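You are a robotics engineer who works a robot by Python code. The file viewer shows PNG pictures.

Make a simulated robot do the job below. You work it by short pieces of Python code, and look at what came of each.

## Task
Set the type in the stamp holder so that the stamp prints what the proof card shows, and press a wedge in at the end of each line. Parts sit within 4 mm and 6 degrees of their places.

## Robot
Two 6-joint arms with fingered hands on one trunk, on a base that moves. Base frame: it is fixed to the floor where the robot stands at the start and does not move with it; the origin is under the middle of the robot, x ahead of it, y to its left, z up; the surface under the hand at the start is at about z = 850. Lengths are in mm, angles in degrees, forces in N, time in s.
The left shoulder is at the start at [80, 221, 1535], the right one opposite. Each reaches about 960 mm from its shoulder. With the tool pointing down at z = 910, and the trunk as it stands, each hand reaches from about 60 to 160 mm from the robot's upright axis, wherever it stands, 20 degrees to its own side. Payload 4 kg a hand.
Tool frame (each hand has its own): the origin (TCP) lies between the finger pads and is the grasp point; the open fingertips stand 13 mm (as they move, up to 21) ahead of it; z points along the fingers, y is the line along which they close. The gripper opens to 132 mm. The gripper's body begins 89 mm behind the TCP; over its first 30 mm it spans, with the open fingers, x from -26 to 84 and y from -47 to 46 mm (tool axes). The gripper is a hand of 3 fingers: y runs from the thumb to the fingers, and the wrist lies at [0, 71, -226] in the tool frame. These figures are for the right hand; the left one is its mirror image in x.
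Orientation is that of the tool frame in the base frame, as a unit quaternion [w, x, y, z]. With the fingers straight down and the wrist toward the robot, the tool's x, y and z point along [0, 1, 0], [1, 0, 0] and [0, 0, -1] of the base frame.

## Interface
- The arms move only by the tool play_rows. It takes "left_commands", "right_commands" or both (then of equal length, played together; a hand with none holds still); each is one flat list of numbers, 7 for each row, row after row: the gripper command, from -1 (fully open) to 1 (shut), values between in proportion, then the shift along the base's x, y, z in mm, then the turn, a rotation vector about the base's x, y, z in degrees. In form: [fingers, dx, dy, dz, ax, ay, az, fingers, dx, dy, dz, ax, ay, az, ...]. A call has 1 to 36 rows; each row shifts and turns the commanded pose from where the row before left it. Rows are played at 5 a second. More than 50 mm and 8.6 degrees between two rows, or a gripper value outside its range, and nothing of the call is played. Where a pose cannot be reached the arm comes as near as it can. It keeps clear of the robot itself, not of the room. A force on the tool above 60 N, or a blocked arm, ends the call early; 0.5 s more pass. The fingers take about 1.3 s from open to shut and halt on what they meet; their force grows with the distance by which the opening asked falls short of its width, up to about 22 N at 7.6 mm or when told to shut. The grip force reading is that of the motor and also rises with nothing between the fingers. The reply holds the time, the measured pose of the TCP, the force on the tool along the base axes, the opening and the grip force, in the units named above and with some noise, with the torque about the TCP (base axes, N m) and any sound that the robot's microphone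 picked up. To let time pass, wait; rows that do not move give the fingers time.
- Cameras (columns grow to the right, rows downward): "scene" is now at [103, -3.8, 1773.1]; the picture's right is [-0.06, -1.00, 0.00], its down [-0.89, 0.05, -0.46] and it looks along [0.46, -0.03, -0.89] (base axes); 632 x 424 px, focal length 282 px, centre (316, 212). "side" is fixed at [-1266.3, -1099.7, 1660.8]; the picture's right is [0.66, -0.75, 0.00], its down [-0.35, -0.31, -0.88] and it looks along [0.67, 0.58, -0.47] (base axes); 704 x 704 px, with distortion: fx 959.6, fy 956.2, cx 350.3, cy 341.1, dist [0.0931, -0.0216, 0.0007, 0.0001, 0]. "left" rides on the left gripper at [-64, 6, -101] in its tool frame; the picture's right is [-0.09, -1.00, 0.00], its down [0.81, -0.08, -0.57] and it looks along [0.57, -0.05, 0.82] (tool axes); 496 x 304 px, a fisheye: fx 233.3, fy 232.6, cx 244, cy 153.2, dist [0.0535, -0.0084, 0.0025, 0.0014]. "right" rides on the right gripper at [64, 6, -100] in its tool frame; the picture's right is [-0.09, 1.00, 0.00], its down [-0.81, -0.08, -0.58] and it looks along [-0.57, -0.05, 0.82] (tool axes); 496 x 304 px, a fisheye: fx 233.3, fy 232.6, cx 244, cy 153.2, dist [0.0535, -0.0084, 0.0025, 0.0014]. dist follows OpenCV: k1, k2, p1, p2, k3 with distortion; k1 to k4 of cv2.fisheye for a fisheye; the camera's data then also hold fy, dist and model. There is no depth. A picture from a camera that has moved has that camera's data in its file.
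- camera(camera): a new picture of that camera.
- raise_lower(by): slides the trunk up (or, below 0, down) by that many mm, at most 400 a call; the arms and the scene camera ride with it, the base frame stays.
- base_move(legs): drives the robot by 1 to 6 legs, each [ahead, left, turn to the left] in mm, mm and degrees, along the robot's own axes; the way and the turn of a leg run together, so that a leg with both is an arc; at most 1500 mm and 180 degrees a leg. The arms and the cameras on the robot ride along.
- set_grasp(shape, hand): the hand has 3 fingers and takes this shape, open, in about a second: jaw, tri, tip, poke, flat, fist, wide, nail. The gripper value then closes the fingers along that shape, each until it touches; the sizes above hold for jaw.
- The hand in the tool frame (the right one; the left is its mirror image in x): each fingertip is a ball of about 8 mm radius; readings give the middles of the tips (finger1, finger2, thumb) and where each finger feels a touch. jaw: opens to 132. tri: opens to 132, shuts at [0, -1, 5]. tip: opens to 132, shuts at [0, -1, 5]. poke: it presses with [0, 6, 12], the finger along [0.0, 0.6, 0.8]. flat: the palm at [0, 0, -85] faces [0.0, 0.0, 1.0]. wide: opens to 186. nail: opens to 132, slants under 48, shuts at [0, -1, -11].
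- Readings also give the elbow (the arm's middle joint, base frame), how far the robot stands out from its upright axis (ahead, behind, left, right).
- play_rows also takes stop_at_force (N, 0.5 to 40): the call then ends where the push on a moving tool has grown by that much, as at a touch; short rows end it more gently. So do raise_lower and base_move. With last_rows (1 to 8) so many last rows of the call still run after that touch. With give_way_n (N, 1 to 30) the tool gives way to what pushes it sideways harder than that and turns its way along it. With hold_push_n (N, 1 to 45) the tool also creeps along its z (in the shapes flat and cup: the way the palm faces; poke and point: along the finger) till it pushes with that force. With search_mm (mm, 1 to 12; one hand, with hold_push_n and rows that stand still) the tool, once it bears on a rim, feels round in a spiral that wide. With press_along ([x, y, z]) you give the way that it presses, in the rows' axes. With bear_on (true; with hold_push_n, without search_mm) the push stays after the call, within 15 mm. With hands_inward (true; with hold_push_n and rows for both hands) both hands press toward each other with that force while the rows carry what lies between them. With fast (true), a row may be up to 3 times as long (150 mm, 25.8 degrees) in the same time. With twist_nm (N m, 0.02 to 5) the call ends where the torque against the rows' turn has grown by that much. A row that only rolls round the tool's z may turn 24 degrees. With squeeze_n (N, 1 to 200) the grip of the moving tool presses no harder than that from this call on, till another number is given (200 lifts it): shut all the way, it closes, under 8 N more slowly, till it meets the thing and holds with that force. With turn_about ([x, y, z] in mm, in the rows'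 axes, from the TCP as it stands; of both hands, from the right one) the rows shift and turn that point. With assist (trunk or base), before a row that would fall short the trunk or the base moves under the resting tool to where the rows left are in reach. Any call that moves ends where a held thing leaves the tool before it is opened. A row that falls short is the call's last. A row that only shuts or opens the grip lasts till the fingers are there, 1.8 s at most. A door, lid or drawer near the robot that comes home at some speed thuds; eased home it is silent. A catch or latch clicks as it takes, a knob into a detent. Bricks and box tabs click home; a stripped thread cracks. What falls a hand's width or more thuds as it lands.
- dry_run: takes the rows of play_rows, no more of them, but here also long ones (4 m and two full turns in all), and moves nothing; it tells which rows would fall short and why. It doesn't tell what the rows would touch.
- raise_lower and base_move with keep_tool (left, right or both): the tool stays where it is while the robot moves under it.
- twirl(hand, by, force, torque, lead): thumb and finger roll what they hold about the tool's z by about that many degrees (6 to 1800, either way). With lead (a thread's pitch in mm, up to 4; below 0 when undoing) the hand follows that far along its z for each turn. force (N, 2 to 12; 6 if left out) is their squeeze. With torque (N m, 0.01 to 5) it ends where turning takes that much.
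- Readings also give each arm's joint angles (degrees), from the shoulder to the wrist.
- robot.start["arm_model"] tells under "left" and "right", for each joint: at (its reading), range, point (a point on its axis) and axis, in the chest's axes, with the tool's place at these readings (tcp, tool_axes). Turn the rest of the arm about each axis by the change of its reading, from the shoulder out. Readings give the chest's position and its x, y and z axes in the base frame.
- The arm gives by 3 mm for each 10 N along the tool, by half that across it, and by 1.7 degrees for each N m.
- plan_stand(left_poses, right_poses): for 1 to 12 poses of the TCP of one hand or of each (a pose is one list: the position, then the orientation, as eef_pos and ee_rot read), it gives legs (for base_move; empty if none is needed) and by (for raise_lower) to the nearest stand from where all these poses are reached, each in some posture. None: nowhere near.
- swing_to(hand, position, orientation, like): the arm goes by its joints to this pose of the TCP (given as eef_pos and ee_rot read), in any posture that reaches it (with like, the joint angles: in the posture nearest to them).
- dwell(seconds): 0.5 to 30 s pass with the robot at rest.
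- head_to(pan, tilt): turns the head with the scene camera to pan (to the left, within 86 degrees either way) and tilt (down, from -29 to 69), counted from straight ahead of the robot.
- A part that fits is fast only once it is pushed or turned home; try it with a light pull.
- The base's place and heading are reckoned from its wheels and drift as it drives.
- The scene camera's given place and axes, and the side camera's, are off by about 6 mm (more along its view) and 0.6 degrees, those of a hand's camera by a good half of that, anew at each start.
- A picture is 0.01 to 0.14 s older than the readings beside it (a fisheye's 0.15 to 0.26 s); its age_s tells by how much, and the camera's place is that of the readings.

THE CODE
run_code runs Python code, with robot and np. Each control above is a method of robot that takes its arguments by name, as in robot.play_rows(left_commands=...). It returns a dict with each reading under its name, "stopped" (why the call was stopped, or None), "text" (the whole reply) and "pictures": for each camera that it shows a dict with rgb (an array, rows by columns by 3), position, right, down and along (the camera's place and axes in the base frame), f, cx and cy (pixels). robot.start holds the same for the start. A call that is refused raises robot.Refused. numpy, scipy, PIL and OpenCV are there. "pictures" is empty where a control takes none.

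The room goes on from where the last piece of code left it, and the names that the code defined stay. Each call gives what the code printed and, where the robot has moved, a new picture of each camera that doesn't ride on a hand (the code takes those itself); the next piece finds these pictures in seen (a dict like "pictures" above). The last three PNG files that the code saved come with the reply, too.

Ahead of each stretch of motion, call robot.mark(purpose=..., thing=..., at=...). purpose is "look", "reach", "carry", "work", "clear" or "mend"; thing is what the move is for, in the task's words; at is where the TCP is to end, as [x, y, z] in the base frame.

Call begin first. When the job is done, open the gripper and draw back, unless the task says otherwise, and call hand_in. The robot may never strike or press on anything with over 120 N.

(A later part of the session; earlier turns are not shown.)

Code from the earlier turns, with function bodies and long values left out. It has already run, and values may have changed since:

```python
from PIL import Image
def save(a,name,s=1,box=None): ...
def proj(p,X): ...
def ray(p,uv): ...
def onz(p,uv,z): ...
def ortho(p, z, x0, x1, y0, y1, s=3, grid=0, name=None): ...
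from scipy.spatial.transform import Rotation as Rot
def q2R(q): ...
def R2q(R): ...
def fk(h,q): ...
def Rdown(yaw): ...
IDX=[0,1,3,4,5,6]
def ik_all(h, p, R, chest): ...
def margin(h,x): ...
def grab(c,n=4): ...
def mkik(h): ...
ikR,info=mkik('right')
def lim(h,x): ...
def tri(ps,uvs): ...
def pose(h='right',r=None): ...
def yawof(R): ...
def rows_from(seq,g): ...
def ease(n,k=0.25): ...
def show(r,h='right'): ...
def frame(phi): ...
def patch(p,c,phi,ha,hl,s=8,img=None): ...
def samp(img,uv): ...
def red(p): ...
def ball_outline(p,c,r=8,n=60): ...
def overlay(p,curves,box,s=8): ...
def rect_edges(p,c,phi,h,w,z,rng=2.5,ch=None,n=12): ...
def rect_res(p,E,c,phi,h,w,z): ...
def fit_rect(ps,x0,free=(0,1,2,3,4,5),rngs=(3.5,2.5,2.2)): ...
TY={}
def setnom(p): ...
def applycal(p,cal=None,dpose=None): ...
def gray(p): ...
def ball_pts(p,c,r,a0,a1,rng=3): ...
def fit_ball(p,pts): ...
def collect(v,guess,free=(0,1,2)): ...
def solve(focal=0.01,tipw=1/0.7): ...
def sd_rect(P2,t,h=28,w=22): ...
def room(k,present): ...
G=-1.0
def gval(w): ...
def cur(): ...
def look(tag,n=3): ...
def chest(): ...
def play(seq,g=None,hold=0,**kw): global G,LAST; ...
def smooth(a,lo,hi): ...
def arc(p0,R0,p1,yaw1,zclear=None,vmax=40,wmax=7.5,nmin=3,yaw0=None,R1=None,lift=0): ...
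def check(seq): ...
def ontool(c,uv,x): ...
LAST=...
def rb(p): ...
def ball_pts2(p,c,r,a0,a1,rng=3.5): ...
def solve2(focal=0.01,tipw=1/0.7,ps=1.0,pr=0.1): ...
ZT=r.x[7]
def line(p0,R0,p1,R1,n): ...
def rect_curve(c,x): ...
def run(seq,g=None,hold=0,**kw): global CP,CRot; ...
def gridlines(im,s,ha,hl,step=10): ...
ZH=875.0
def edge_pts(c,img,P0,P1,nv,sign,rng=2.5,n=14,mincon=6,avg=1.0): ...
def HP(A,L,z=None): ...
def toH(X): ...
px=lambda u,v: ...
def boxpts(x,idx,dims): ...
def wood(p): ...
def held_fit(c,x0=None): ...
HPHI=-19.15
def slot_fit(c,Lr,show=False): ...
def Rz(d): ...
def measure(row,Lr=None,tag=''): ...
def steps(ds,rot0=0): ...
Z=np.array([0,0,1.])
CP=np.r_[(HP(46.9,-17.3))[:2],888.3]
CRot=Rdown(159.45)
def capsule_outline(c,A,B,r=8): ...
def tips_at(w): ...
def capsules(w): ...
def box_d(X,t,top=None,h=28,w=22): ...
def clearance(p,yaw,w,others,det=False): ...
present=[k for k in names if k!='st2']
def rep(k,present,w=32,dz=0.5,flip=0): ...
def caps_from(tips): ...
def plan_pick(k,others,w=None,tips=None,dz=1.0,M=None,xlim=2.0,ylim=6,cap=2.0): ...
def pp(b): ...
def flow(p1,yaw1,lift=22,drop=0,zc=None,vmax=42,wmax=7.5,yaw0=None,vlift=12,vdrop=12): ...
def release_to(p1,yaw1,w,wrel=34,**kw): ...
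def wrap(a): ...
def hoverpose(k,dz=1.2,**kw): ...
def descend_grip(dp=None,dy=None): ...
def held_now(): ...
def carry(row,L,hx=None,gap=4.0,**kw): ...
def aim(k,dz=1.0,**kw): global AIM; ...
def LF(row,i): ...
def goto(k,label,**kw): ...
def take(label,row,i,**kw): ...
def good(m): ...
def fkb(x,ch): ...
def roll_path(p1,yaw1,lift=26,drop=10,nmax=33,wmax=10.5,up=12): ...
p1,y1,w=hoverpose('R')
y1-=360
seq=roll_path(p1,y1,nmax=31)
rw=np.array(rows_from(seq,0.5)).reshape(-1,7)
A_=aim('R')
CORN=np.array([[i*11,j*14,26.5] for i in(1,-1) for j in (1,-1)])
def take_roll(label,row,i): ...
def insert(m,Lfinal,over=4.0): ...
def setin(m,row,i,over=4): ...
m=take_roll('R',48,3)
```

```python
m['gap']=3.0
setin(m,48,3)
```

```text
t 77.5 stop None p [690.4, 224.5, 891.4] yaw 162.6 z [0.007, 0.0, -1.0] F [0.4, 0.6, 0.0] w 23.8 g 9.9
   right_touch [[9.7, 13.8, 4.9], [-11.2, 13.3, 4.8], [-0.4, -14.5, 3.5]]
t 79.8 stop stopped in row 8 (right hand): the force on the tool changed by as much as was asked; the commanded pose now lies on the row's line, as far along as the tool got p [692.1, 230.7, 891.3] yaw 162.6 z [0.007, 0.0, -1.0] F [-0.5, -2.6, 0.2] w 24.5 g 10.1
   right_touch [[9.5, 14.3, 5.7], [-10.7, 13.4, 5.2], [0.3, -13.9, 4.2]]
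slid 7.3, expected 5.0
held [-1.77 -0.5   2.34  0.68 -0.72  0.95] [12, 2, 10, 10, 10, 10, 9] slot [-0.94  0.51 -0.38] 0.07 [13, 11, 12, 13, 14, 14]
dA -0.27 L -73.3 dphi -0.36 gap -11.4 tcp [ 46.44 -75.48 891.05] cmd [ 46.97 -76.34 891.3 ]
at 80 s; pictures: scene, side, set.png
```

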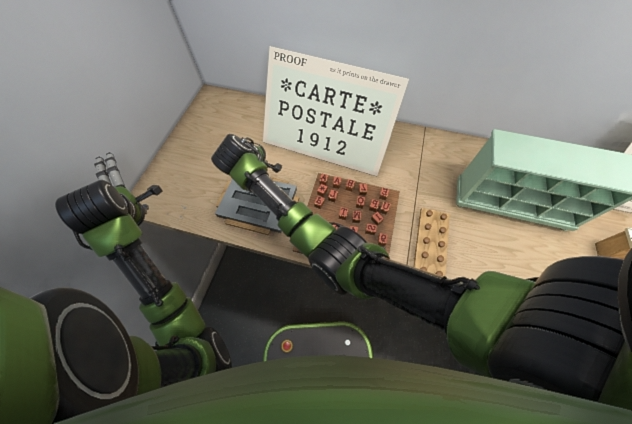

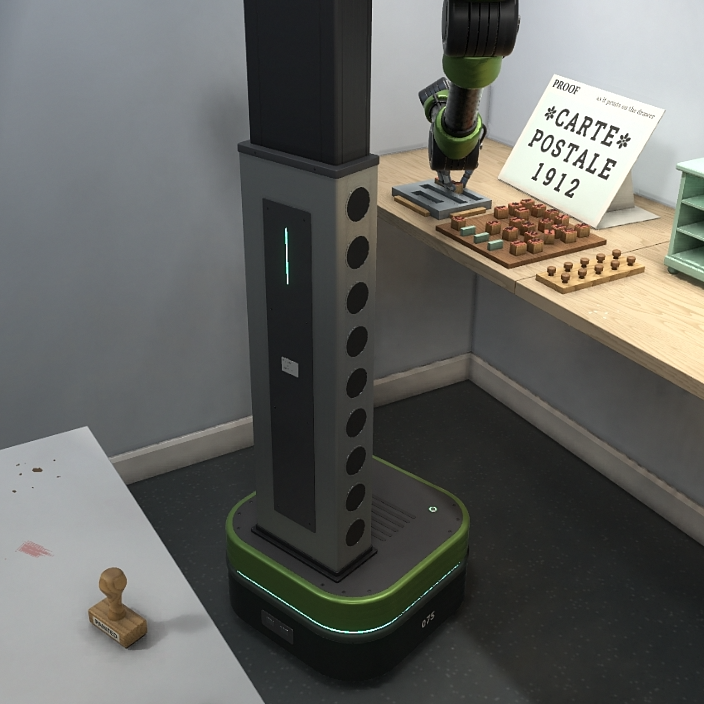

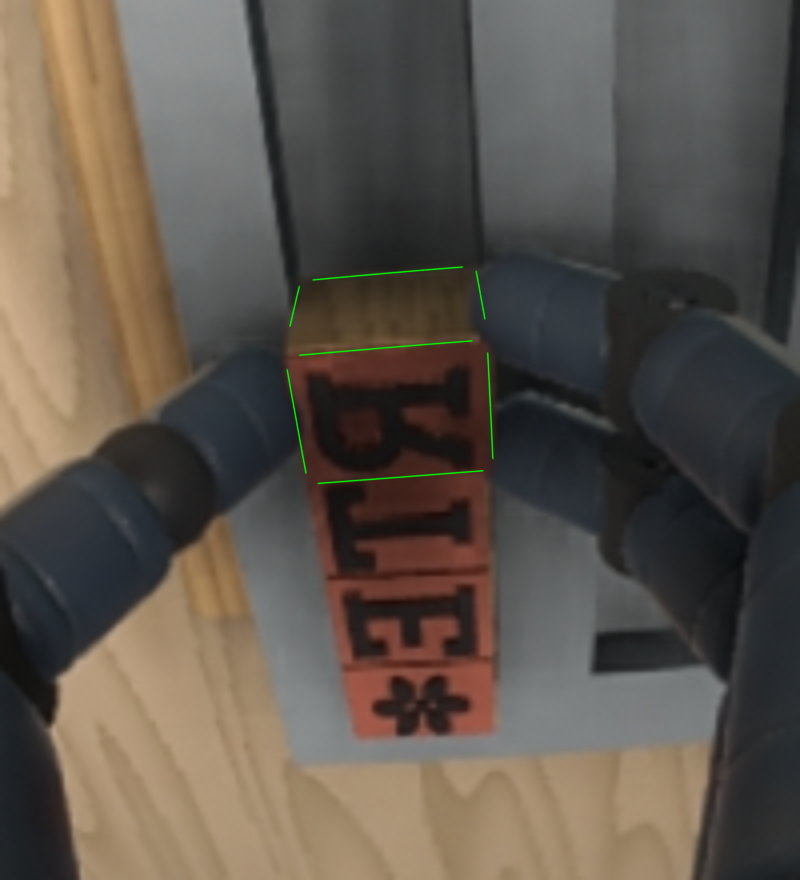

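```python
def hook_scan(k,others,w,M=None,tips=None,side='fingers',dyaws=(0,),oxs=(0,),hs=(3,4,4.5,5,5.5,6)):
    M=M or TY; t=M[k]; near=[j for j in others if j!=k and np.linalg.norm(M[j][:2]-t[:2])<75]
    C=caps_from(tips_at(w) if tips is None else tips); out=[]
    zb=C[:2,0,2].mean() if side=='fingers' else C[2,0,2]
    for h in hs:
        best=None
        for dy in dyaws:
            R=Rdown(t[2]+180+dy); Cw=C@R.T
            for ox in oxs:
                oy=np.arange(-9,9.01,.125); Pp=np.r_[t[:2],ZT+h+zb]+R[:,0]*ox+oy[:,None]*R[:,1]; X=Pp[:,None,None,:]+Cw
                own=box_d(X,t).min((1,2))-8.0; oth=np.min([box_d(X,M[j]).min((1,2)) for j in near],0)-8.2
                sc=np.minimum(own,oth); i=np.argmax(sc)
                if best is None or sc[i]>best['sc']: best=dict(h=h,sc=sc[i],dyaw=dy,ox=ox,oy=oy[i],own=own[i],oth=oth[i],p=Pp[i],yaw=t[2]+180+dy)
        out.append(best)
    return out
for b in hook_scan('A1',present,33): print(pp(b))
print()
for b in hook_scan('A1',present,33,dyaws=range(-6,7,2),oxs=(-2,-1,0,1,2)): print(pp(b))
for d in (6,8,10,12):
    M=dict(TY); M['A1']=TY['A1']+np.r_[frame(TY['A1'][2])[0][:2]*d,0,0,0,0]; print(d,pp(plan_pick('A1',present,M=M,w=33,xlim=0,ylim=0)))
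print('st1 after A1')
pr=[j for j in present if j!='A1']
for b in hook_scan('st1',pr,33,dyaws=(0,),oxs=(0,)): print(pp(b))
for d in (6,8,10,12):
    M=dict(TY); M['st1']=TY['st1']+np.r_[frame(TY['st1'][2])[0][:2]*d,0,0,0,0]; print(d,pp(plan_pick('st1',pr,M=M,w=33,xlim=0,ylim=0)))
```

```text
{'h': 3.0, 'sc': -0.4, 'dyaw': 0.0, 'ox': 0.0, 'oy': -2.6, 'own': -0.4, 'oth': -0.3, 'p': array([709.76,  31.36, 895.3 ]), 'yaw': 161.2}
{'h': 4.0, 'sc': 0.1, 'dyaw': 0.0, 'ox': 0.0, 'oy': -2.5, 'own': 0.1, 'oth': 0.2, 'p': array([709.64,  31.4 , 896.3 ]), 'yaw': 161.2}
{'h': 4.5, 'sc': 0.4, 'dyaw': 0.0, 'ox': 0.0, 'oy': -2.4, 'own': 0.5, 'oth': 0.4, 'p': array([709.52,  31.44, 896.8 ]), 'yaw': 161.2}
{'h': 5.0, 'sc': 0.7, 'dyaw': 0.0, 'ox': 0.0, 'oy': -2.5, 'own': 0.7, 'oth': 0.8, 'p': array([709.64,  31.4 , 897.3 ]), 'yaw': 161.2}
{'h': 5.5, 'sc': 1.0, 'dyaw': 0.0, 'ox': 0.0, 'oy': -2.5, 'own': 1.0, 'oth': 1.1, 'p': array([709.64,  31.4 , 897.8 ]), 'yaw': 161.2}
{'h': 6.0, 'sc': 1.3, 'dyaw': 0.0, 'ox': 0.0, 'oy': -2.5, 'own': 1.3, 'oth': 1.4, 'p': array([709.64,  31.4 , 898.3 ]), 'yaw': 161.2}

{'h': 3.0, 'sc': 0.3, 'dyaw': 2.0, 'ox': 2.0, 'oy': -2.1, 'own': 0.3, 'oth': 0.3, 'p': array([708.73,  29.68, 895.3 ]), 'yaw': 163.2}
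{'h': 4.0, 'sc': 0.8, 'dyaw': 2.0, 'ox': 2.0, 'oy': -2.0, 'own': 0.9, 'oth': 0.8, 'p': array([708.61,  29.72, 896.3 ]), 'yaw': 163.2}
{'h': 4.5, 'sc': 1.1, 'dyaw': 2.0, 'ox': 2.0, 'oy': -2.0, 'own': 1.1, 'oth': 1.1, 'p': array([708.61,  29.72, 896.8 ]), 'yaw': 163.2}
{'h': 5.0, 'sc': 1.4, 'dyaw': 2.0, 'ox': 2.0, 'oy': -2.0, 'own': 1.4, 'oth': 1.4, 'p': array([708.61,  29.72, 897.3 ]), 'yaw': 163.2}
{'h': 5.5, 'sc': 1.6, 'dyaw': 2.0, 'ox': 2.0, 'oy': -2.0, 'own': 1.6, 'oth': 1.7, 'p': array([708.61,  29.72, 897.8 ]), 'yaw': 163.2}
{'h': 6.0, 'sc': 1.9, 'dyaw': 2.0, 'ox': 2.0, 'oy': -2.0, 'own': 1.9, 'oth': 1.9, 'p': array([708.61,  29.72, 898.3 ]), 'yaw': 163.2}
6 {'sc': -0.9, 'w': 33.0, 'dyaw': 0.0, 'ox': 0.0, 'oy': -2.5, 'own': 0.1, 'oth': -0.9, 'p': array([714.3 ,  29.82, 888.15]), 'yaw': 161.2}
8 {'sc': 0.4, 'w': 33.0, 'dyaw': 0.0, 'ox': 0.0, 'oy': -2.2, 'own': 0.4, 'oth': 0.4, 'p': array([715.96,  29.25, 888.15]), 'yaw': 161.2}
10 {'sc': 1.3, 'w': 33.0, 'dyaw': 0.0, 'ox': 0.0, 'oy': -1.4, 'own': 1.3, 'oth': 1.3, 'p': array([717.02,  28.89, 888.15]), 'yaw': 161.2}
12 {'sc': 2.0, 'w': 33.0, 'dyaw': 0.0, 'ox': 0.0, 'oy': -0.6, 'own': 2.0, 'oth': 2.3, 'p': array([718.21,  28.49, 888.15]), 'yaw': 161.2}
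st1 after A1
{'h': 3.0, 'sc': -0.5, 'dyaw': 0.0, 'ox': 0.0, 'oy': -2.8, 'own': -0.5, 'oth': -0.5, 'p': array([668.61,  38.91, 895.3 ]), 'yaw': 146.0}
{'h': 4.0, 'sc': 0.0, 'dyaw': 0.0, 'ox': 0.0, 'oy': -2.6, 'own': 0.0, 'oth': 0.0, 'p': array([668.51,  38.98, 896.3 ]), 'yaw': 146.0}
{'h': 4.5, 'sc': 0.3, 'dyaw': 0.0, 'ox': 0.0, 'oy': -2.6, 'own': 0.3, 'oth': 0.3, 'p': array([668.51,  38.98, 896.8 ]), 'yaw': 146.0}
{'h': 5.0, 'sc': 0.6, 'dyaw': 0.0, 'ox': 0.0, 'oy': -2.6, 'own': 0.6, 'oth': 0.6, 'p': array([668.51,  38.98, 897.3 ]), 'yaw': 146.0}
{'h': 5.5, 'sc': 0.9, 'dyaw': 0.0, 'ox': 0.0, 'oy': -2.6, 'own': 0.9, 'oth': 0.9, 'p': array([668.51,  38.98, 897.8 ]), 'yaw': 146.0}
{'h': 6.0, 'sc': 1.2, 'dyaw': 0.0, 'ox': 0.0, 'oy': -2.6, 'own': 1.2, 'oth': 1.2, 'p': array([668.51,  38.98, 898.3 ]), 'yaw': 146.0}
6 {'sc': -1.3, 'w': 33.0, 'dyaw': 0.0, 'ox': 0.0, 'oy': -2.5, 'own': 0.1, 'oth': -1.2, 'p': array([672.49,  36.3 , 888.15]), 'yaw': 146.0}
8 {'sc': 0.2, 'w': 33.0, 'dyaw': 0.0, 'ox': 0.0, 'oy': -2.4, 'own': 0.3, 'oth': 0.2, 'p': array([674.05,  35.25, 888.15]), 'yaw': 146.0}
10 {'sc': 1.1, 'w': 33.0, 'dyaw': 0.0, 'ox': 0.0, 'oy': -1.5, 'own': 1.1, 'oth': 1.1, 'p': array([674.98,  34.62, 888.15]), 'yaw': 146.0}
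12 {'sc': 2.0, 'w': 33.0, 'dyaw': 0.0, 'ox': 0.0, 'oy': -0.6, 'own': 2.0, 'oth': 2.0, 'p': array([675.91,  33.99, 888.15]), 'yaw': 146.0}
at 80 s; pictures: none, as the robot has not moved
```

```python
b=hook_scan('A1',present,33,dyaws=(2,),oxs=(1.5,),hs=(4.5,))[0]; print(pp(b))
robot.mark(purpose='reach',thing='type A',at=[718,28,888])
release_to(np.r_[b['p'][:2],ZT+21],b['yaw'],33,wrel=33)
A_=aim('A1')
def hook_aim(k,h=4.5,dyaws=(0,1,2),oxs=(0,.5,1,1.5),side='fingers'):
    c=AIM['c']; b=hook_scan(k,present,33,M=AIM['M'],tips=AIM['tips'],dyaws=dyaws,oxs=oxs,hs=(h,),side=side)[0]
    dp=b['p']-c['tcp']; dp[2]=0.4*dp[2]+0.6*(b['p'][2]-CP[2]); dy=wrap(b['yaw']-yawof(c['R'])); print('hook',pp(b),dp,dy); return b,dp,dy
b,dp,dy=hook_aim('A1')
```

```text
{'h': 4.5, 'sc': 1.0, 'dyaw': 2.0, 'ox': 1.5, 'oy': -2.0, 'own': 1.0, 'oth': 1.0, 'p': array([708.75,  30.19, 896.8 ]), 'yaw': 163.2}
t 83.4 stop None p [708.4, 29.4, 908.4] yaw 163.2 z [-0.002, 0.003, -1.0] F [-0.2, 0.3, 0.7] w 31.6 g 0.0
A1 seen-map [ 0.64 -0.01 -2.12] [12, 12, 11, 12] 0.12 nbrs []
{'sc': -4.7, 'w': None, 'dyaw': 6.0, 'ox': 2.0, 'oy': -2.5, 'own': 0.4, 'oth': -4.1, 'p': array([709.07,  29.82, 888.15]), 'yaw': 165.1} dp [ -0.54  -0.95 -20.12] dyaw 2.0 tips [[12.5, 24.2, 5.8], [-11.9, 24.4, 5.0], [0.7, -24.9, 3.9]] cam-cmd [0.86 0.58 0.3 ]
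hook {'h': 4.5, 'sc': 0.6, 'dyaw': 2.0, 'ox': 1.5, 'oy': -2.6, 'own': 0.7, 'oth': 0.6, 'p': array([709.91,  29.93, 897.08]), 'yaw': 161.1} [  0.3   -0.84 -11.19] -2.005772501452725
at 83 s; pictures: scene, side, aim.png
```

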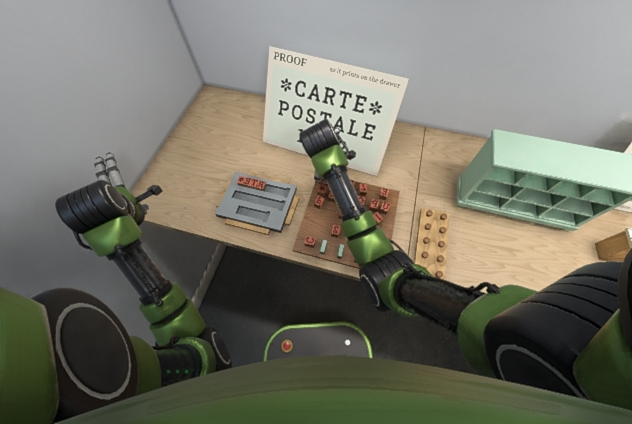

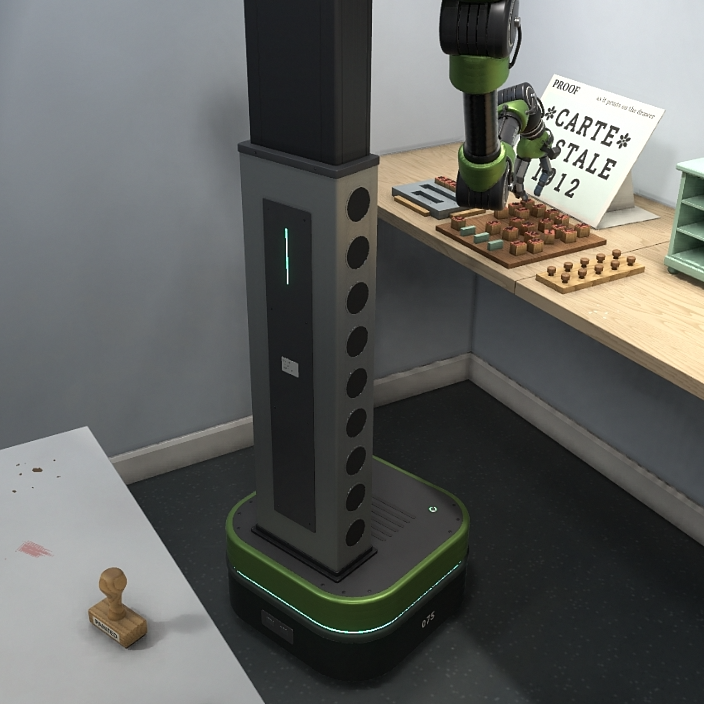

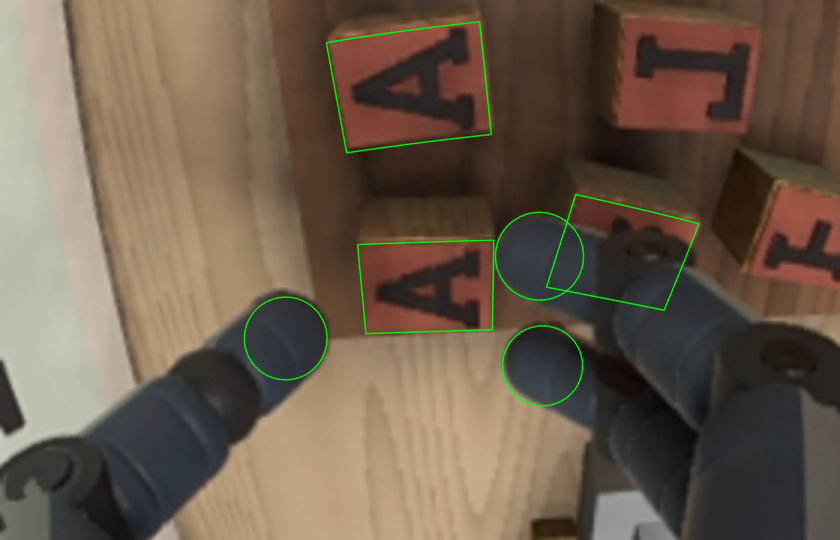

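```python
def hook(k,dp,dy,dist,sgn=1):
    u=frame(AIM['x'][2])[0]*sgn; h=-dp[2]
    r=run(steps([np.r_[dp[:2],-2],-Z*(h-2)*.45,-Z*(h-2)*.35,-Z*(h-2)*.2,u*1.5]+[u*(dist-1.5)/4]*4,dy),hold=2,stop_at_force=3)
    TY[k]=AIM['x']+np.r_[u[:2]*(dist-1),0,0,0,0]
    return r
hook('A1',dp,dy,12)
A_=aim('A1',ylim=3,xlim=1.5); print(A_['ok'])
```

```text
t 85.8 stop None p [720.0, 26.0, 897.6] yaw 161.4 z [-0.004, 0.002, -1.0] F [-0.4, 0.2, -0.5] w 31.6 g 0.1
A1 seen-map [-1.39  1.32 -5.49] [12, 11, 11, 10] 0.18 nbrs []
{'sc': 1.0, 'w': None, 'dyaw': 3.0, 'ox': 1.5, 'oy': -1.2, 'own': 1.4, 'oth': 1.3, 'p': array([716.64,  28.03, 888.15]), 'yaw': 156.6} dp [-4.    1.98 -8.72] dyaw -4.9 tips [[12.5, 24.2, 5.8], [-11.9, 24.4, 5.0], [0.7, -24.9, 3.9]] cam-cmd [ 0.38  0.97 -0.23]
True
at 86 s; pictures: scene, side, aim.png
```

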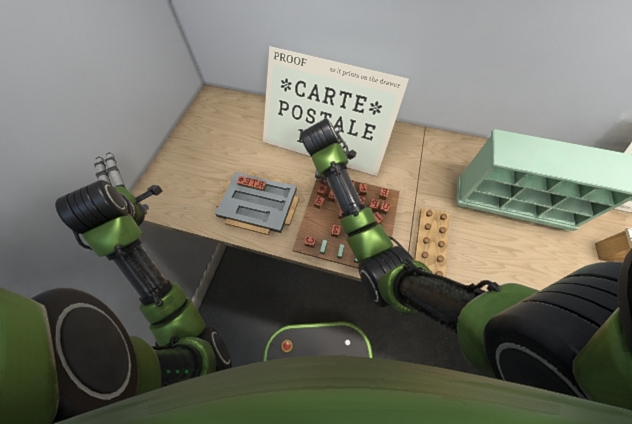

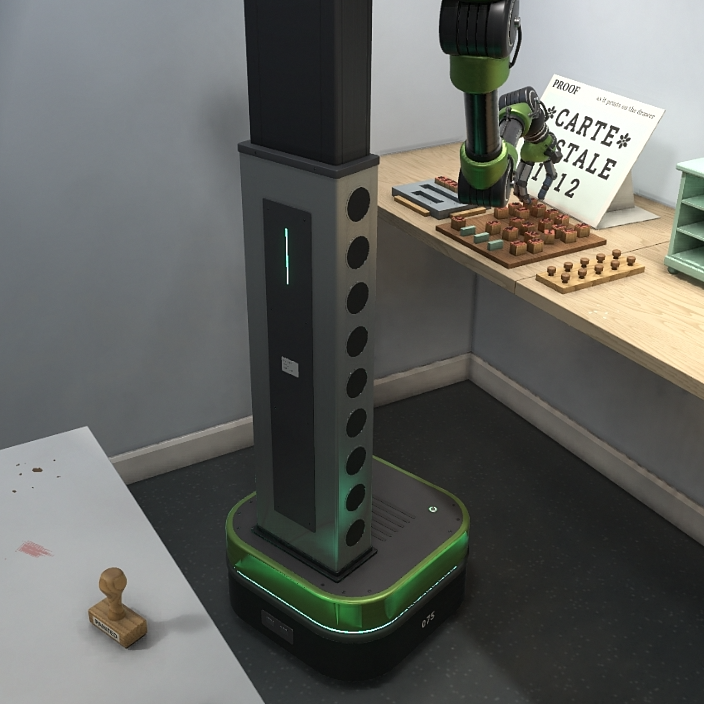

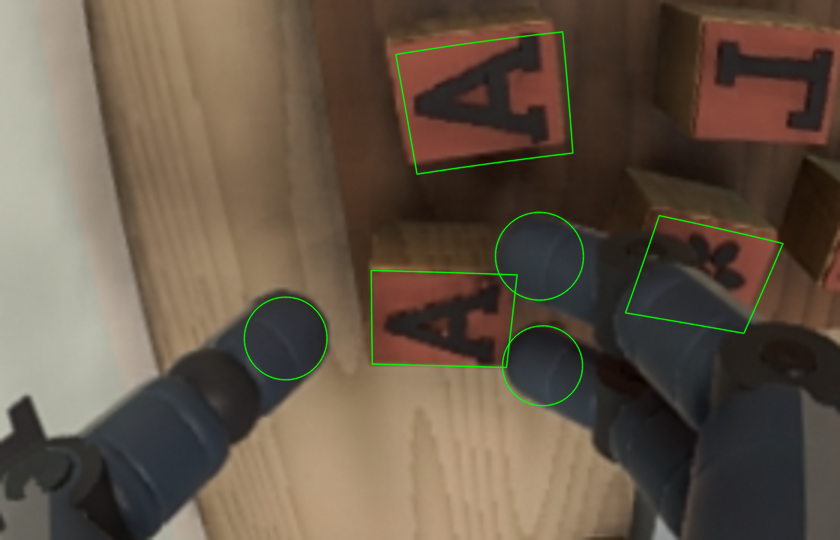

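```python
def reaim(k,refs,dz=1.0,**kw):
    c=AIM['c']; ds=[]
    for j in refs:
        xj,Ej,ej=fit_rect([c],TY[j],free=(0,1,2),rngs=(4,2.5,2)); ds.append(xj[:2]-TY[j][:2]); print(j,(xj-TY[j])[:3],round(ej,2))
    d=np.mean(ds,0); M={j:TY[j]+np.r_[d,0,0,0,0] for j in present}; M[k]=AIM['x']; AIM['M']=M
    b=plan_pick(k,present,tips=AIM['tips'],dz=dz,M=M,**kw)
    dp=b['p']-c['tcp']; dp[2]=0.4*dp[2]+0.6*(b['p'][2]-CP[2]); dy=wrap(b['yaw']-yawof(c['R'])); AIM.update(b=b,dp=dp,dy=dy); print(pp(b),dp,dy)
    cs=[rect_curve(c,M[j]) for j in M if np.linalg.norm(M[j][:2]-M[k][:2])<75]
    Image.fromarray(overlay(c,cs,(100,30,380,210),3.)).save('aim.png'); return b
b=reaim('A1',['A2','L'],dz=1.4,ylim=5,xlim=1.5)
```

```text
A2 [-0.68 -0.71  0.06] 0.24
L [-1.38 -0.59  0.21] 0.08
{'sc': 0.7, 'w': None, 'dyaw': 5.0, 'ox': 1.5, 'oy': -1.5, 'own': 1.1, 'oth': 1.1, 'p': array([716.93,  27.93, 888.55]), 'yaw': 158.6} [-3.71  1.89 -8.32] -2.896886708009248
at 86 s; pictures: aim.png
```

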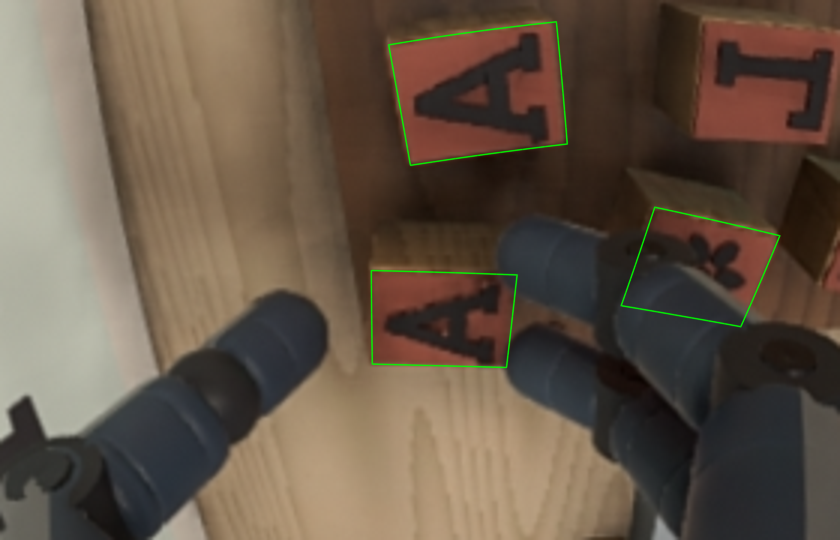

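```python
def good(m): return m is not None and abs(m['dA'])<3 and abs(m['dphi'])<3 and 1.8<m['gap']<8 and m['sf'][1]<.2 and np.abs(m['h']['x'][3:5]).max()<3.5 
def take(label,row,i,back=8.5,**kw):
    if not descend_grip(): print('GRIP FAILED'); return None
    h=held_now(); hx=h['x'].copy(); hx[:3]=[np.clip(0.6*hx[0],-1.5,1.5),-0.7,1.5]; hx[5]=np.clip(hx[5],-6,6)
    robot.mark(purpose='carry',thing=f'type {label} to line {2-row//48}',at=HP(row,LF(row,i),890).tolist())
    carry(row,LF(row,i)-back,hx,gap=4.5,**kw)
    m=measure(row); m['gap']+=0.5*(m['h']['x'][2]-1.5)
    Image.fromarray(overlay(m['c'],m['h']['cs'],(140,40,340,200),4)).save('hov.png'); return m
m=take('A',48,4)
if good(m): setin(m,48,4)
```

```text
t 87.2 stop None p [715.8, 26.5, 887.4] yaw 158.2 z [-0.005, 0.004, -1.0] F [0.3, -0.4, 0.4] w 31.6 g 0.0
t 88.4 stop None p [715.8, 26.5, 887.2] yaw 158.2 z [-0.005, 0.004, -1.0] F [-0.2, 0.7, 0.5] w 21.4 g 10.1
   right_touch [[5.5, 10.8, 2.7], [-10.8, 16.7, 4.4], [-1.8, -10.0, 2.7]]
GRIP FAILED
at 88 s; pictures: scene, side
```

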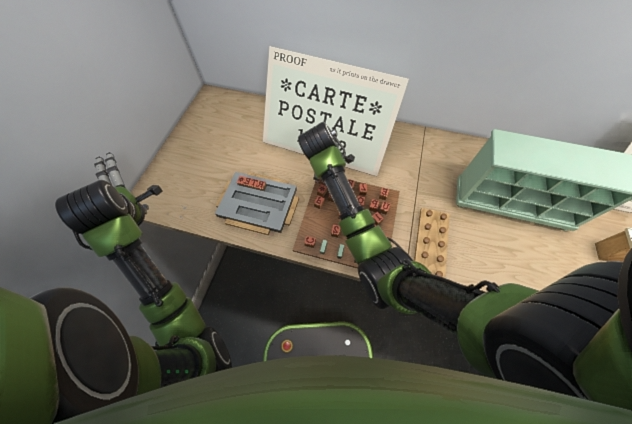

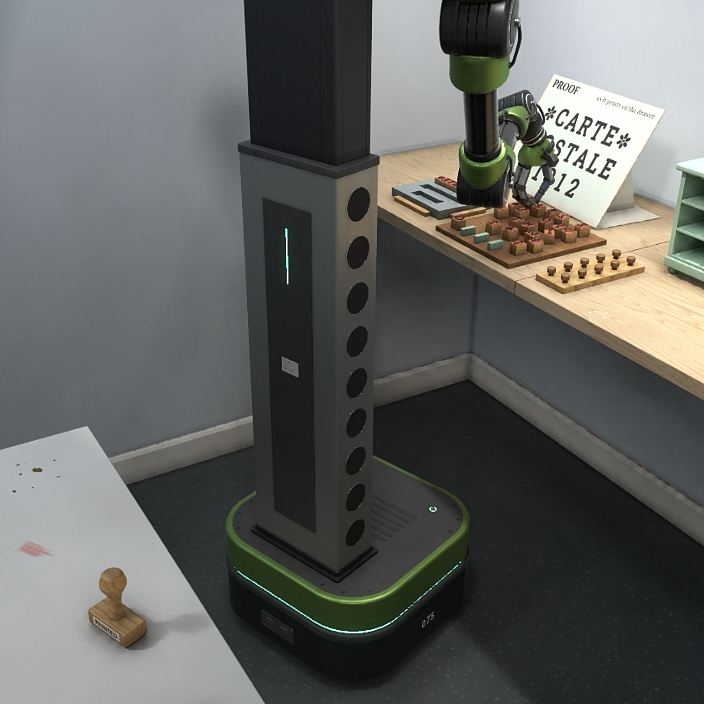

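```python
c=look('bad grip'); print(c['tips'])
x,Es,e=fit_rect([c],AIM['x'],free=(0,1,2),rngs=(5,3,2)); print(x,e,c['R'].T@(np.r_[x[:2],x[5]]-c['tcp']),yawof(c['R'])-180)
Image.fromarray(overlay(c,[ball_outline(c,c['tcp']+c['R']@t) for t in c['tips']],(140,60,340,200),6)).save('a.png')
```

```text
[[ 12.4  12.9   3.4]
 [-12.4  18.8   4.6]
 [  1.1 -16.    1.7]]
[716.21  33.94 -34.53  27.7   21.5  887.15] 0.09289646308963441 [-5.2   3.44  1.31] -21.694773730434946
at 88 s; pictures: a.png
```

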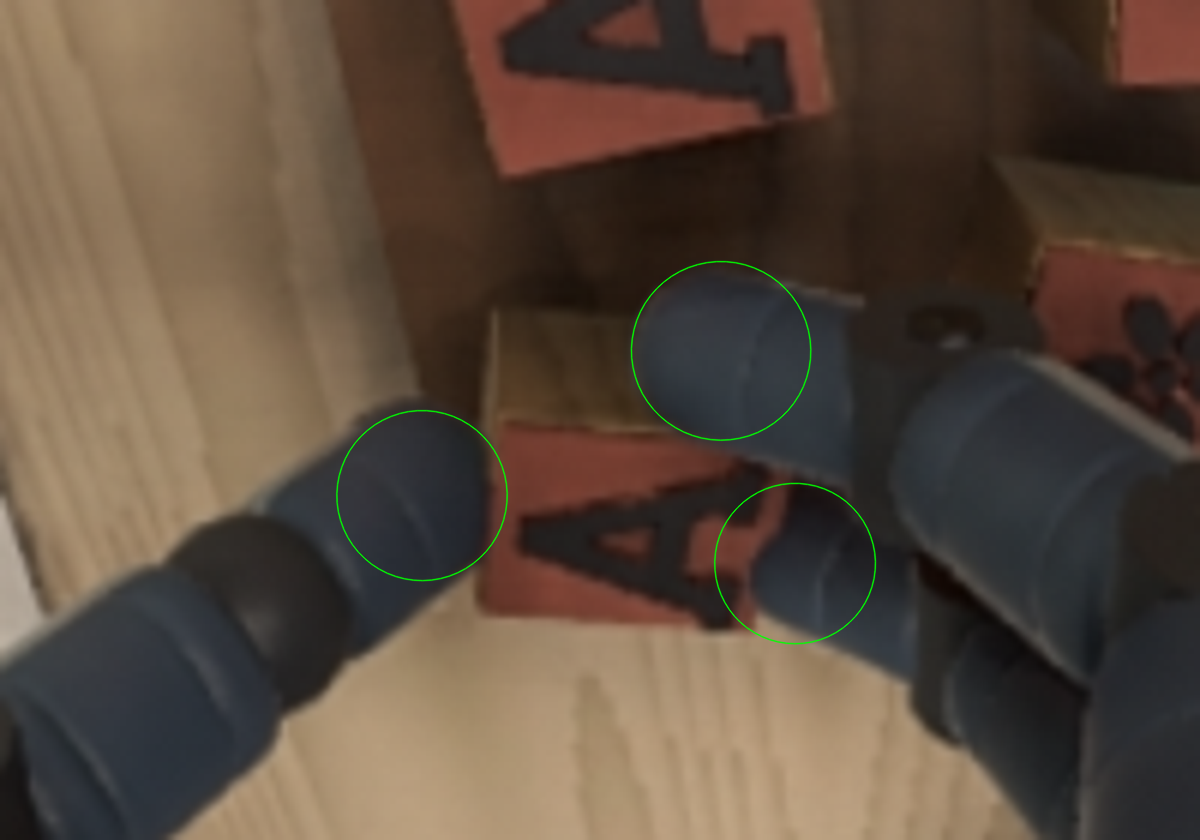

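```python
robot.mark(purpose='mend',thing='type A',at=[723,29,888])
u=frame(x[2])[0]; off=CP-c['tcp']
run(steps([u*2.5,u*3,u*2.5]),1.0,stop_at_force=5)
R1=Rdown(x[2]+180+(yawof(CRot)-yawof(c['R']))); p1=np.r_[x[:2],0]+u*8+R1[:,1]*1.0+np.r_[off[:2],887.6]
seq=[(CP,CRot)]*3+line(CP,CRot,p1,R1,4)
run(seq,gval(36),hold=3)
TY['A1']=x+np.r_[u[:2]*8,0,0,0,0]
A_=aim('A1',ylim=0,xlim=0,dz=0.5)
```

```text
t 89.5 stop None p [721.6, 22.7, 889.4] yaw 158.2 z [-0.005, 0.004, -1.0] F [0.3, -0.3, 0.0] w 20.1 g 7.0
   right_touch [[4.6, 10.7, 3.0], [-10.9, 16.3, 5.6], [-2.0, -9.9, 3.7]]
t 92.4 stop None p [721.4, 29.4, 886.9] yaw 145.5 z [-0.002, 0.004, -1.0] F [-0.3, -0.8, -0.2] w 34.9 g 0.0
numpy/_core/fromnumeric.py:3860: RuntimeWarning: Mean of empty slice.
  return _methods._mean(a, axis=axis, dtype=dtype,
numpy/_core/_methods.py:144: RuntimeWarning: invalid value encountered in scalar divide
  ret = ret.dtype.type(ret / rcount)
A1 seen-map [-0.46 -0.54 -3.  ] [12, 12, 11, 12] 0.13 nbrs [('A2', [-0.6, -0.5, -0.1])]
{'sc': 0.5, 'w': None, 'dyaw': 0.0, 'ox': 0.0, 'oy': -2.5, 'own': 1.7, 'oth': 0.5, 'p': array([723.6 ,  27.9 , 887.65]), 'yaw': 142.5} dp [ 2.59 -2.6  -0.19] dyaw -3.0 tips [[12.2, 25.5, 5.3], [-12.6, 25.5, 4.7], [0.4, -26.8, 3.6]] cam-cmd [-0.02  1.4   0.6 ]
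at 92 s; pictures: scene, side, aim.png
```

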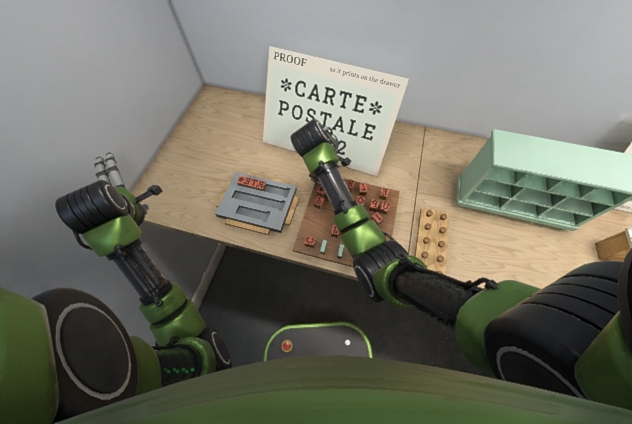

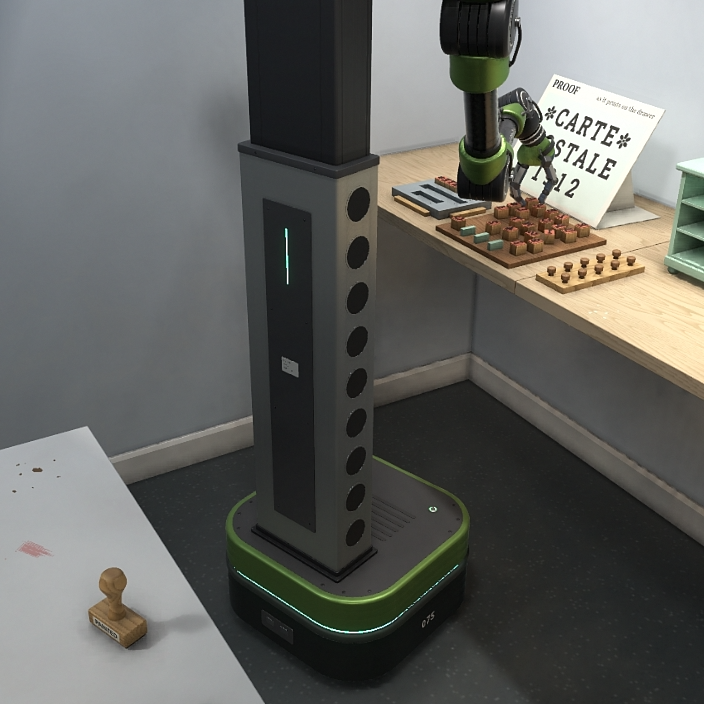

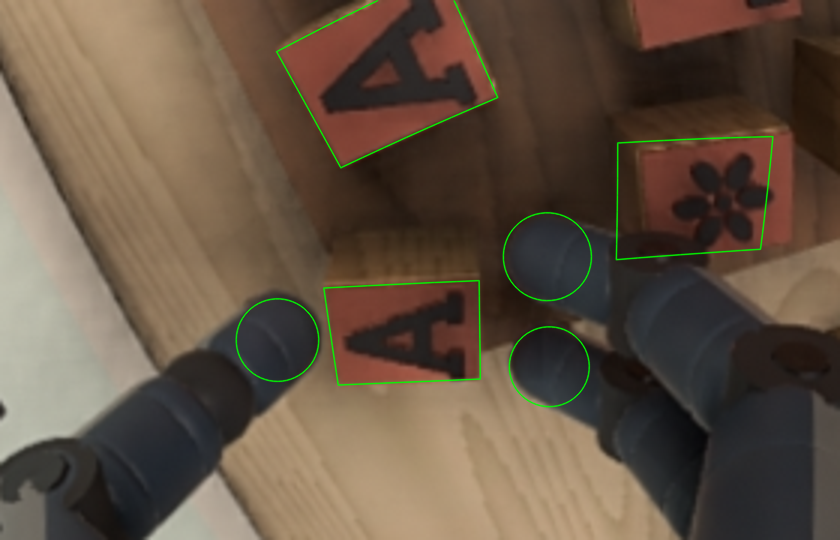

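```python
c=AIM['c']; g=TY['st1'].copy(); g[:2]-=frame(g[2])[0][:2]*4.5
xs,Es,e=fit_rect([c],g,free=(0,1,2),rngs=(3,2,2)); print(xs,xs-TY['st1'],e); TY['st1']=xs
def grip(k,pre=None,dy=0):
    if pre is None: r=run(steps([Z*0]),1.0,hold=1,squeeze_n=10)
    else: r=run(steps([pre,Z*0,Z*0],dy),[G,G,1.0],hold=1,squeeze_n=10)
    ok=22.8<r['right_grip_width']<28 and len(r.get('right_touch',[]))>=3
    if ok and k in present: present.remove(k)
    return ok
def bring(label,row,i,back=8.5,**kw):
    h=held_now(); hx=h['x'].copy(); hx[:3]=[np.clip(0.6*hx[0],-1.5,1.5),-0.7,1.5]; hx[5]=np.clip(hx[5],-6,6)
    robot.mark(purpose='carry',thing=f'type {label} to line {2-row//48}',at=HP(row,LF(row,i),890).tolist())
    carry(row,LF(row,i)-back,hx,gap=4.5,**kw)
    m=measure(row); m['gap']+=0.5*(m['h']['x'][2]-1.5)
    Image.fromarray(overlay(m['c'],m['h']['cs'],(140,40,340,200),4)).save('hov.png'); return m
if grip('A1',np.array([0.6,-1.1,0]),-3):
    m=bring('A',48,4)
    if good(m): setin(m,48,4)
```

```text
[661.91  43.14 -27.79  27.7   21.5  887.15] [-4.42  2.69  6.17  0.    0.    0.  ] 0.03229869953581966
t 94.5 stop None p [721.7, 28.7, 886.8] yaw 142.7 z [-0.001, 0.002, -1.0] F [0.0, -1.2, 0.3] w 24.8 g 10.1
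   right_touch [[10.7, 14.5, 5.2], [-9.8, 14.5, 5.3], [0.0, -12.9, 4.2]]
held [-0.67 -0.07  1.71  0.53 -2.28  0.12] [12, 12, 10, 10, 0, 0, 9] 0.16
t 97.4 stop None p [681.5, 204.7, 905.1] yaw 161.2 z [-0.002, 0.003, -1.0] F [0.4, -0.2, -0.5] w 24.8 g 10.2
   right_touch [[11.0, 14.8, 5.0], [-11.4, 14.4, 5.1], [-0.4, -14.2, 4.5]]
held [-0.23 -0.06  1.07  1.55 -1.9   0.41] [12, 10, 10, 10, 10, 10, 10] slot [0.2  0.42 0.39] 0.09 [14, 14, 14, 14]
dA 1.90 L -102.9 dphi 0.44 gap 4.4 tcp [  45.68 -104.01  906.35] cmd [  47.3  -105.31  906.5 ]
t 99.2 stop None p [684.6, 203.7, 891.4] yaw 161.8 z [-0.004, 0.002, -1.0] F [-0.9, 1.0, 1.0] w 24.8 g 10.4
   right_touch [[10.8, 14.4, 4.5], [-10.7, 15.0, 5.1], [-0.2, -13.1, 3.8]]
t 101.4 stop stopped in row 8 (right hand): the force on the tool changed by as much as was asked; the commanded pose now lies on the row's line, as far along as the tool got p [685.8, 210.5, 891.3] yaw 161.8 z [-0.004, 0.002, -1.0] F [-0.4, -1.1, -0.6] w 22.8 g 9.8
   right_touch [[11.5, 14.0, 5.0], [-11.5, 14.5, 4.8], [-0.1, -13.8, 3.8]]
slid 7.8, expected 6.5
held [-0.21 -0.44  1.62 -0.32 -0.92 -0.2 ] [12, 5, 10, 10, 10, 10, 10] slot [0.47 0.53 0.49] 0.08 [14, 13, 14, 14, 14, 14]
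dA -0.65 L -95.3 dphi -0.55 gap -10.3 tcp [ 48.96 -95.93 892.3 ] cmd [ 47.65 -97.48 891.3 ]
at 101 s; pictures: scene, side, hov.png, set.png
```

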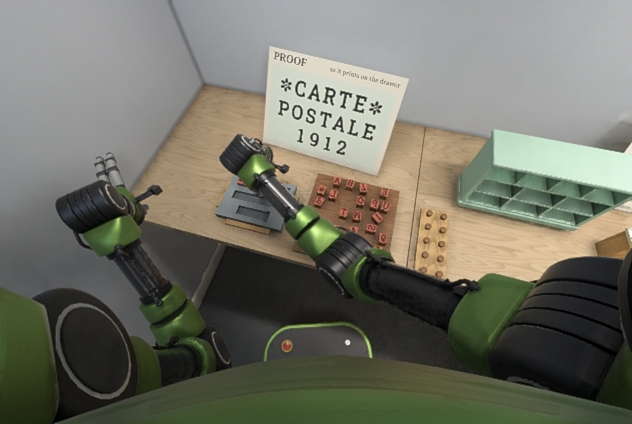

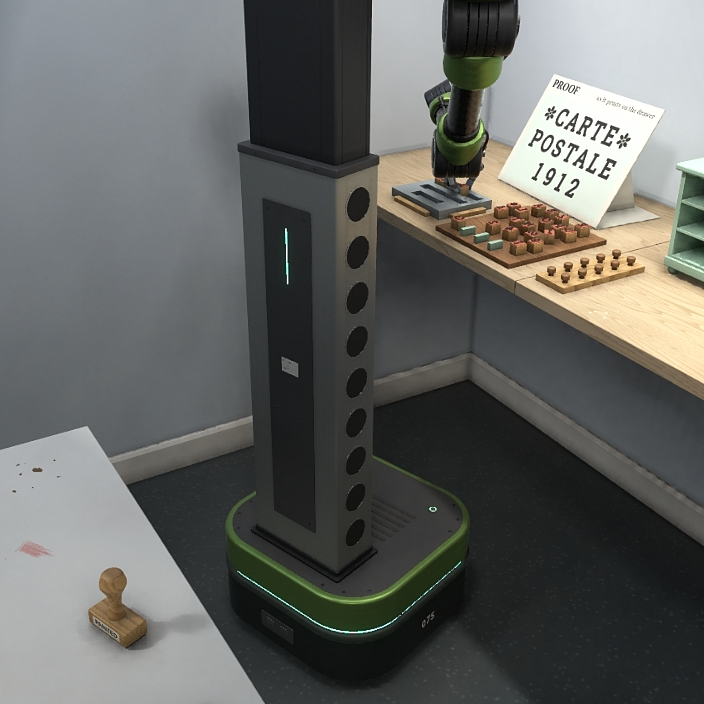

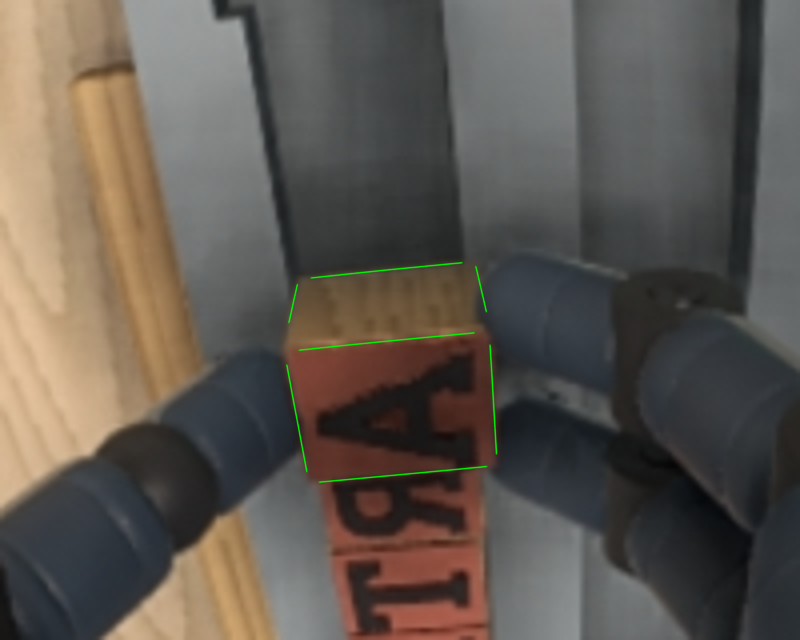

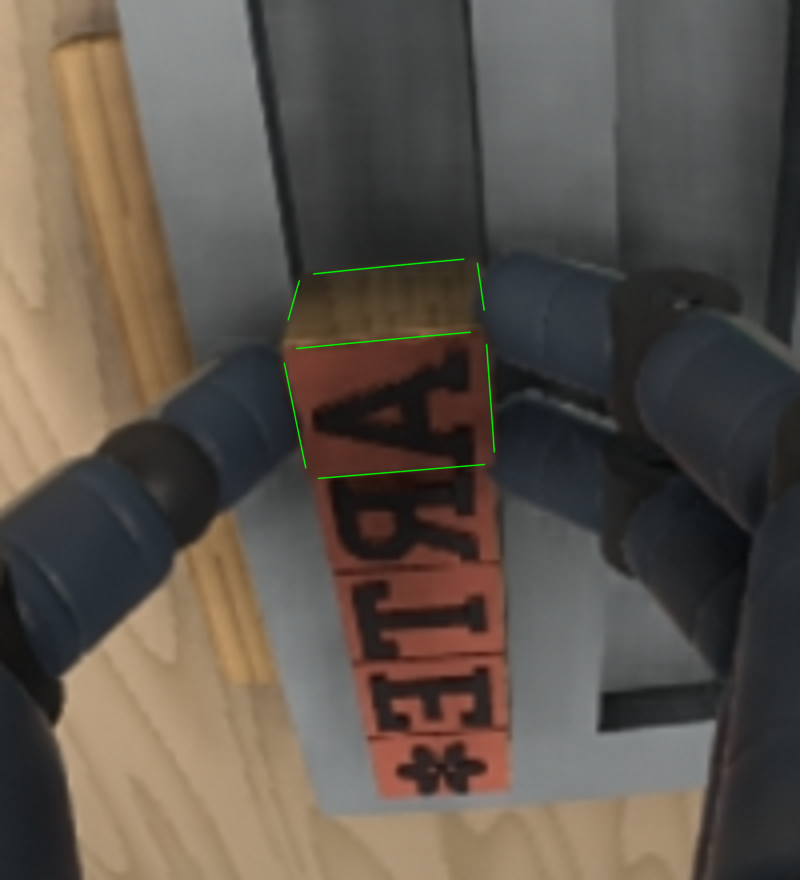

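```python
print(LAST['trunk travel left (down, up)'])
for nm,p,y in (('C hov',[496,88.6,908],73.1),('C',[496,88.6,888],73.1),('C lift',[496,88.6,920],73.1),('slot6',HP(48,-126,890),161),('slot7',HP(48,-145,890),161),('st1',[670,38,888],152),('S hov',[524,-92,908],74),('S lift',[524,-92,920],74),('r2c5',HP(0,-96,890),161),('r2c6',HP(0,-120,890),161),('O',[615,-72,888],162),('n2',[524,11,888],163),('r3c1',HP(-48,-41,890),161),('r3c2',HP(-48,-63,890),161),('E2',[642,-152,888],158),('r2c1',HP(0,-8,890),161)):
    print(nm,y,[lim('right',ikR(p,Rdown(y),chest()+[0,0,3+d])) for d in (0,100,125,150,175,185,195)])
```

```text
[-639.0, 201.0]
C hov 73.1 ['J6:-29', 'J6:-15', 'J6:-11', 'J6:-7', 'J6:-3', 'J6:-1', 'J6:1']
C 73.1 ['J6:-26', 'J6:-12', 'J6:-8', 'J6:-4', 'J6:1', 'J6:2', 'J6:4']
C lift 73.1 ['J6:-30', 'J6:-16', 'J6:-13', 'J6:-9', 'J6:-5', 'J6:-3', 'J6:-2']
slot6 161 ['J6:35', 'J6:49', 'J4:49', 'J4:40', 'J4:29', 'J4:21', 'far']
slot7 161 ['J6:34', 'J6:48', 'J6:52', 'J4:47', 'J4:38', 'J4:34', 'J4:28']
st1 152 ['J6:31', 'J6:45', 'J6:49', 'J6:53', 'J6:56', 'J4:56', 'J4:53']
S hov 74 ['J6:-16', 'J6:-3', 'J6:-0', 'J6:3', 'J6:7', 'J6:8', 'J6:10']
S lift 74 ['J6:-17', 'J6:-5', 'J6:-2', 'J6:2', 'J6:5', 'J6:7', 'J6:8']
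r2c5 161 ['J6:32', 'J6:45', 'J4:47', 'J4:39', 'J4:27', 'J4:16', 'far']
r2c6 161 ['J6:30', 'J6:44', 'J6:48', 'J4:48', 'J4:40', 'J4:35', 'J4:30']
O 162 ['J7:22', 'J7:28', 'J7:30', 'J7:32', 'J7:34', 'J7:35', 'J7:36']
n2 163 ['J4:27', 'J4:42', 'J4:46', 'J7:49', 'J7:52', 'J7:53', 'J7:54']
r3c1 161 ['J6:31', 'J4:41', 'J4:31', 'far', 'far', 'far', 'far']
r3c2 161 ['J6:29', 'J6:43', 'J4:43', 'J4:33', 'far', 'far', 'far']
E2 158 ['J7:15', 'J7:20', 'J7:21', 'J7:23', 'J7:25', 'J7:26', 'J7:27']
r2c1 161 ['J6:39', 'far', 'far', 'far', 'far', 'far', 'far']
at 101 s; pictures: none, as the robot has not moved
```

```python
def plan_pick(k,others,w=None,tips=None,dz=1.0,M=None,xlim=2.0,ylim=6,cap=2.0,dys=None,flim=1.0):
    M=M or TY; t=M[k]; near=[j for j in others if j!=k and np.linalg.norm(M[j][:2]-t[:2])<75]
    best=None
    for ww in ([w] if (w or tips is not None) else (30,31,32,33,34)):
        C=caps_from(tips_at(ww) if tips is None else tips); ym=(C[:2,0,1].mean()+C[2,0,1])/2
        for dy in (np.arange(-ylim,ylim+.1,1.) if dys is None else dys):
            R=Rdown(t[2]+180+dy); Cw=C@R.T
            for fo in np.arange(-flim,flim+.1,.5):   # offset of the finger pair on the near face
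                ox=fo-0.245*dy
                oy=np.arange(-2.5,2.51,.125)
                Pp=np.r_[t[:2],ZT+dz]+R[:,0]*ox+(oy-ym)[:,None]*R[:,1]
                X=Pp[:,None,None,:]+Cw
                own=(sd_rect(X[:,:,0],t).min(1)-8.0)
                oth=np.min([box_d(X,M[j]).min((1,2)) for j in near]+[np.full(len(oy),99.)],0)-8.2
                sc=np.minimum(np.minimum(own,oth),cap)-0.3*abs(fo)-0.07*abs(dy)-0.01*np.abs(oy)+0.02*np.minimum(oth,4)
                i=np.argmax(sc)
                if best is None or sc[i]>best['sc']: best=dict(sc=sc[i],w=ww,dyaw=dy,ox=ox,oy=oy[i],own=own[i],oth=oth[i],p=Pp[i],yaw=t[2]+180+dy)
    return best
b=plan_pick('C',present,w=37,dys=[7.]); print(pp(b))
pC=np.r_[b['p'][:2],ZT+21]
for y in (120,125,130,135): print(y,lim('right',ikR(pC+Z*4,Rdown(y),chest()+[0,0,3])))
robot.mark(purpose='reach',thing='type C',at=[*pC[:2],888])
seq=flow(pC+Z*4,132); print(check(seq))
run([seq[0]]*2+seq,[gval(34)]*5+[gval(37)]*(len(seq)-4))
LAST=robot.raise_lower(by=180,keep_tool='right'); show(LAST); print(LAST['trunk travel left (down, up)'],LAST['chest position'])
p_,R_=cur(); print(p_-CP,yawof(R_))
```

```text
{'sc': 1.6, 'w': 37.0, 'dyaw': 7.0, 'ox': -1.7, 'oy': 0.0, 'own': 3.4, 'oth': 90.8, 'p': array([497.72,  88.31, 888.15]), 'yaw': 80.1}
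120 J6:-4
125 J6:-2
130 J6:1
135 J6:4
(np.float64(2.5776804797795165), 'J6:3')
t 104.9 stop None p [498.9, 89.5, 911.2] yaw 131.6 z [-0.001, 0.002, -1.0] F [0.1, 1.1, 0.9] w 35.6 g 0.1
t 108.1 stop None p [499.7, 89.1, 911.3] yaw 131.6 z [-0.002, -0.001, -1.0] F [-1.4, -0.2, -0.6] w 35.6 g 0.0
[-819.0, 21.0] [103.8, 82.1, 1564.9]
[ 2.07  0.59 -1.27] 131.71894088196134
at 108 s; pictures: scene, side
```

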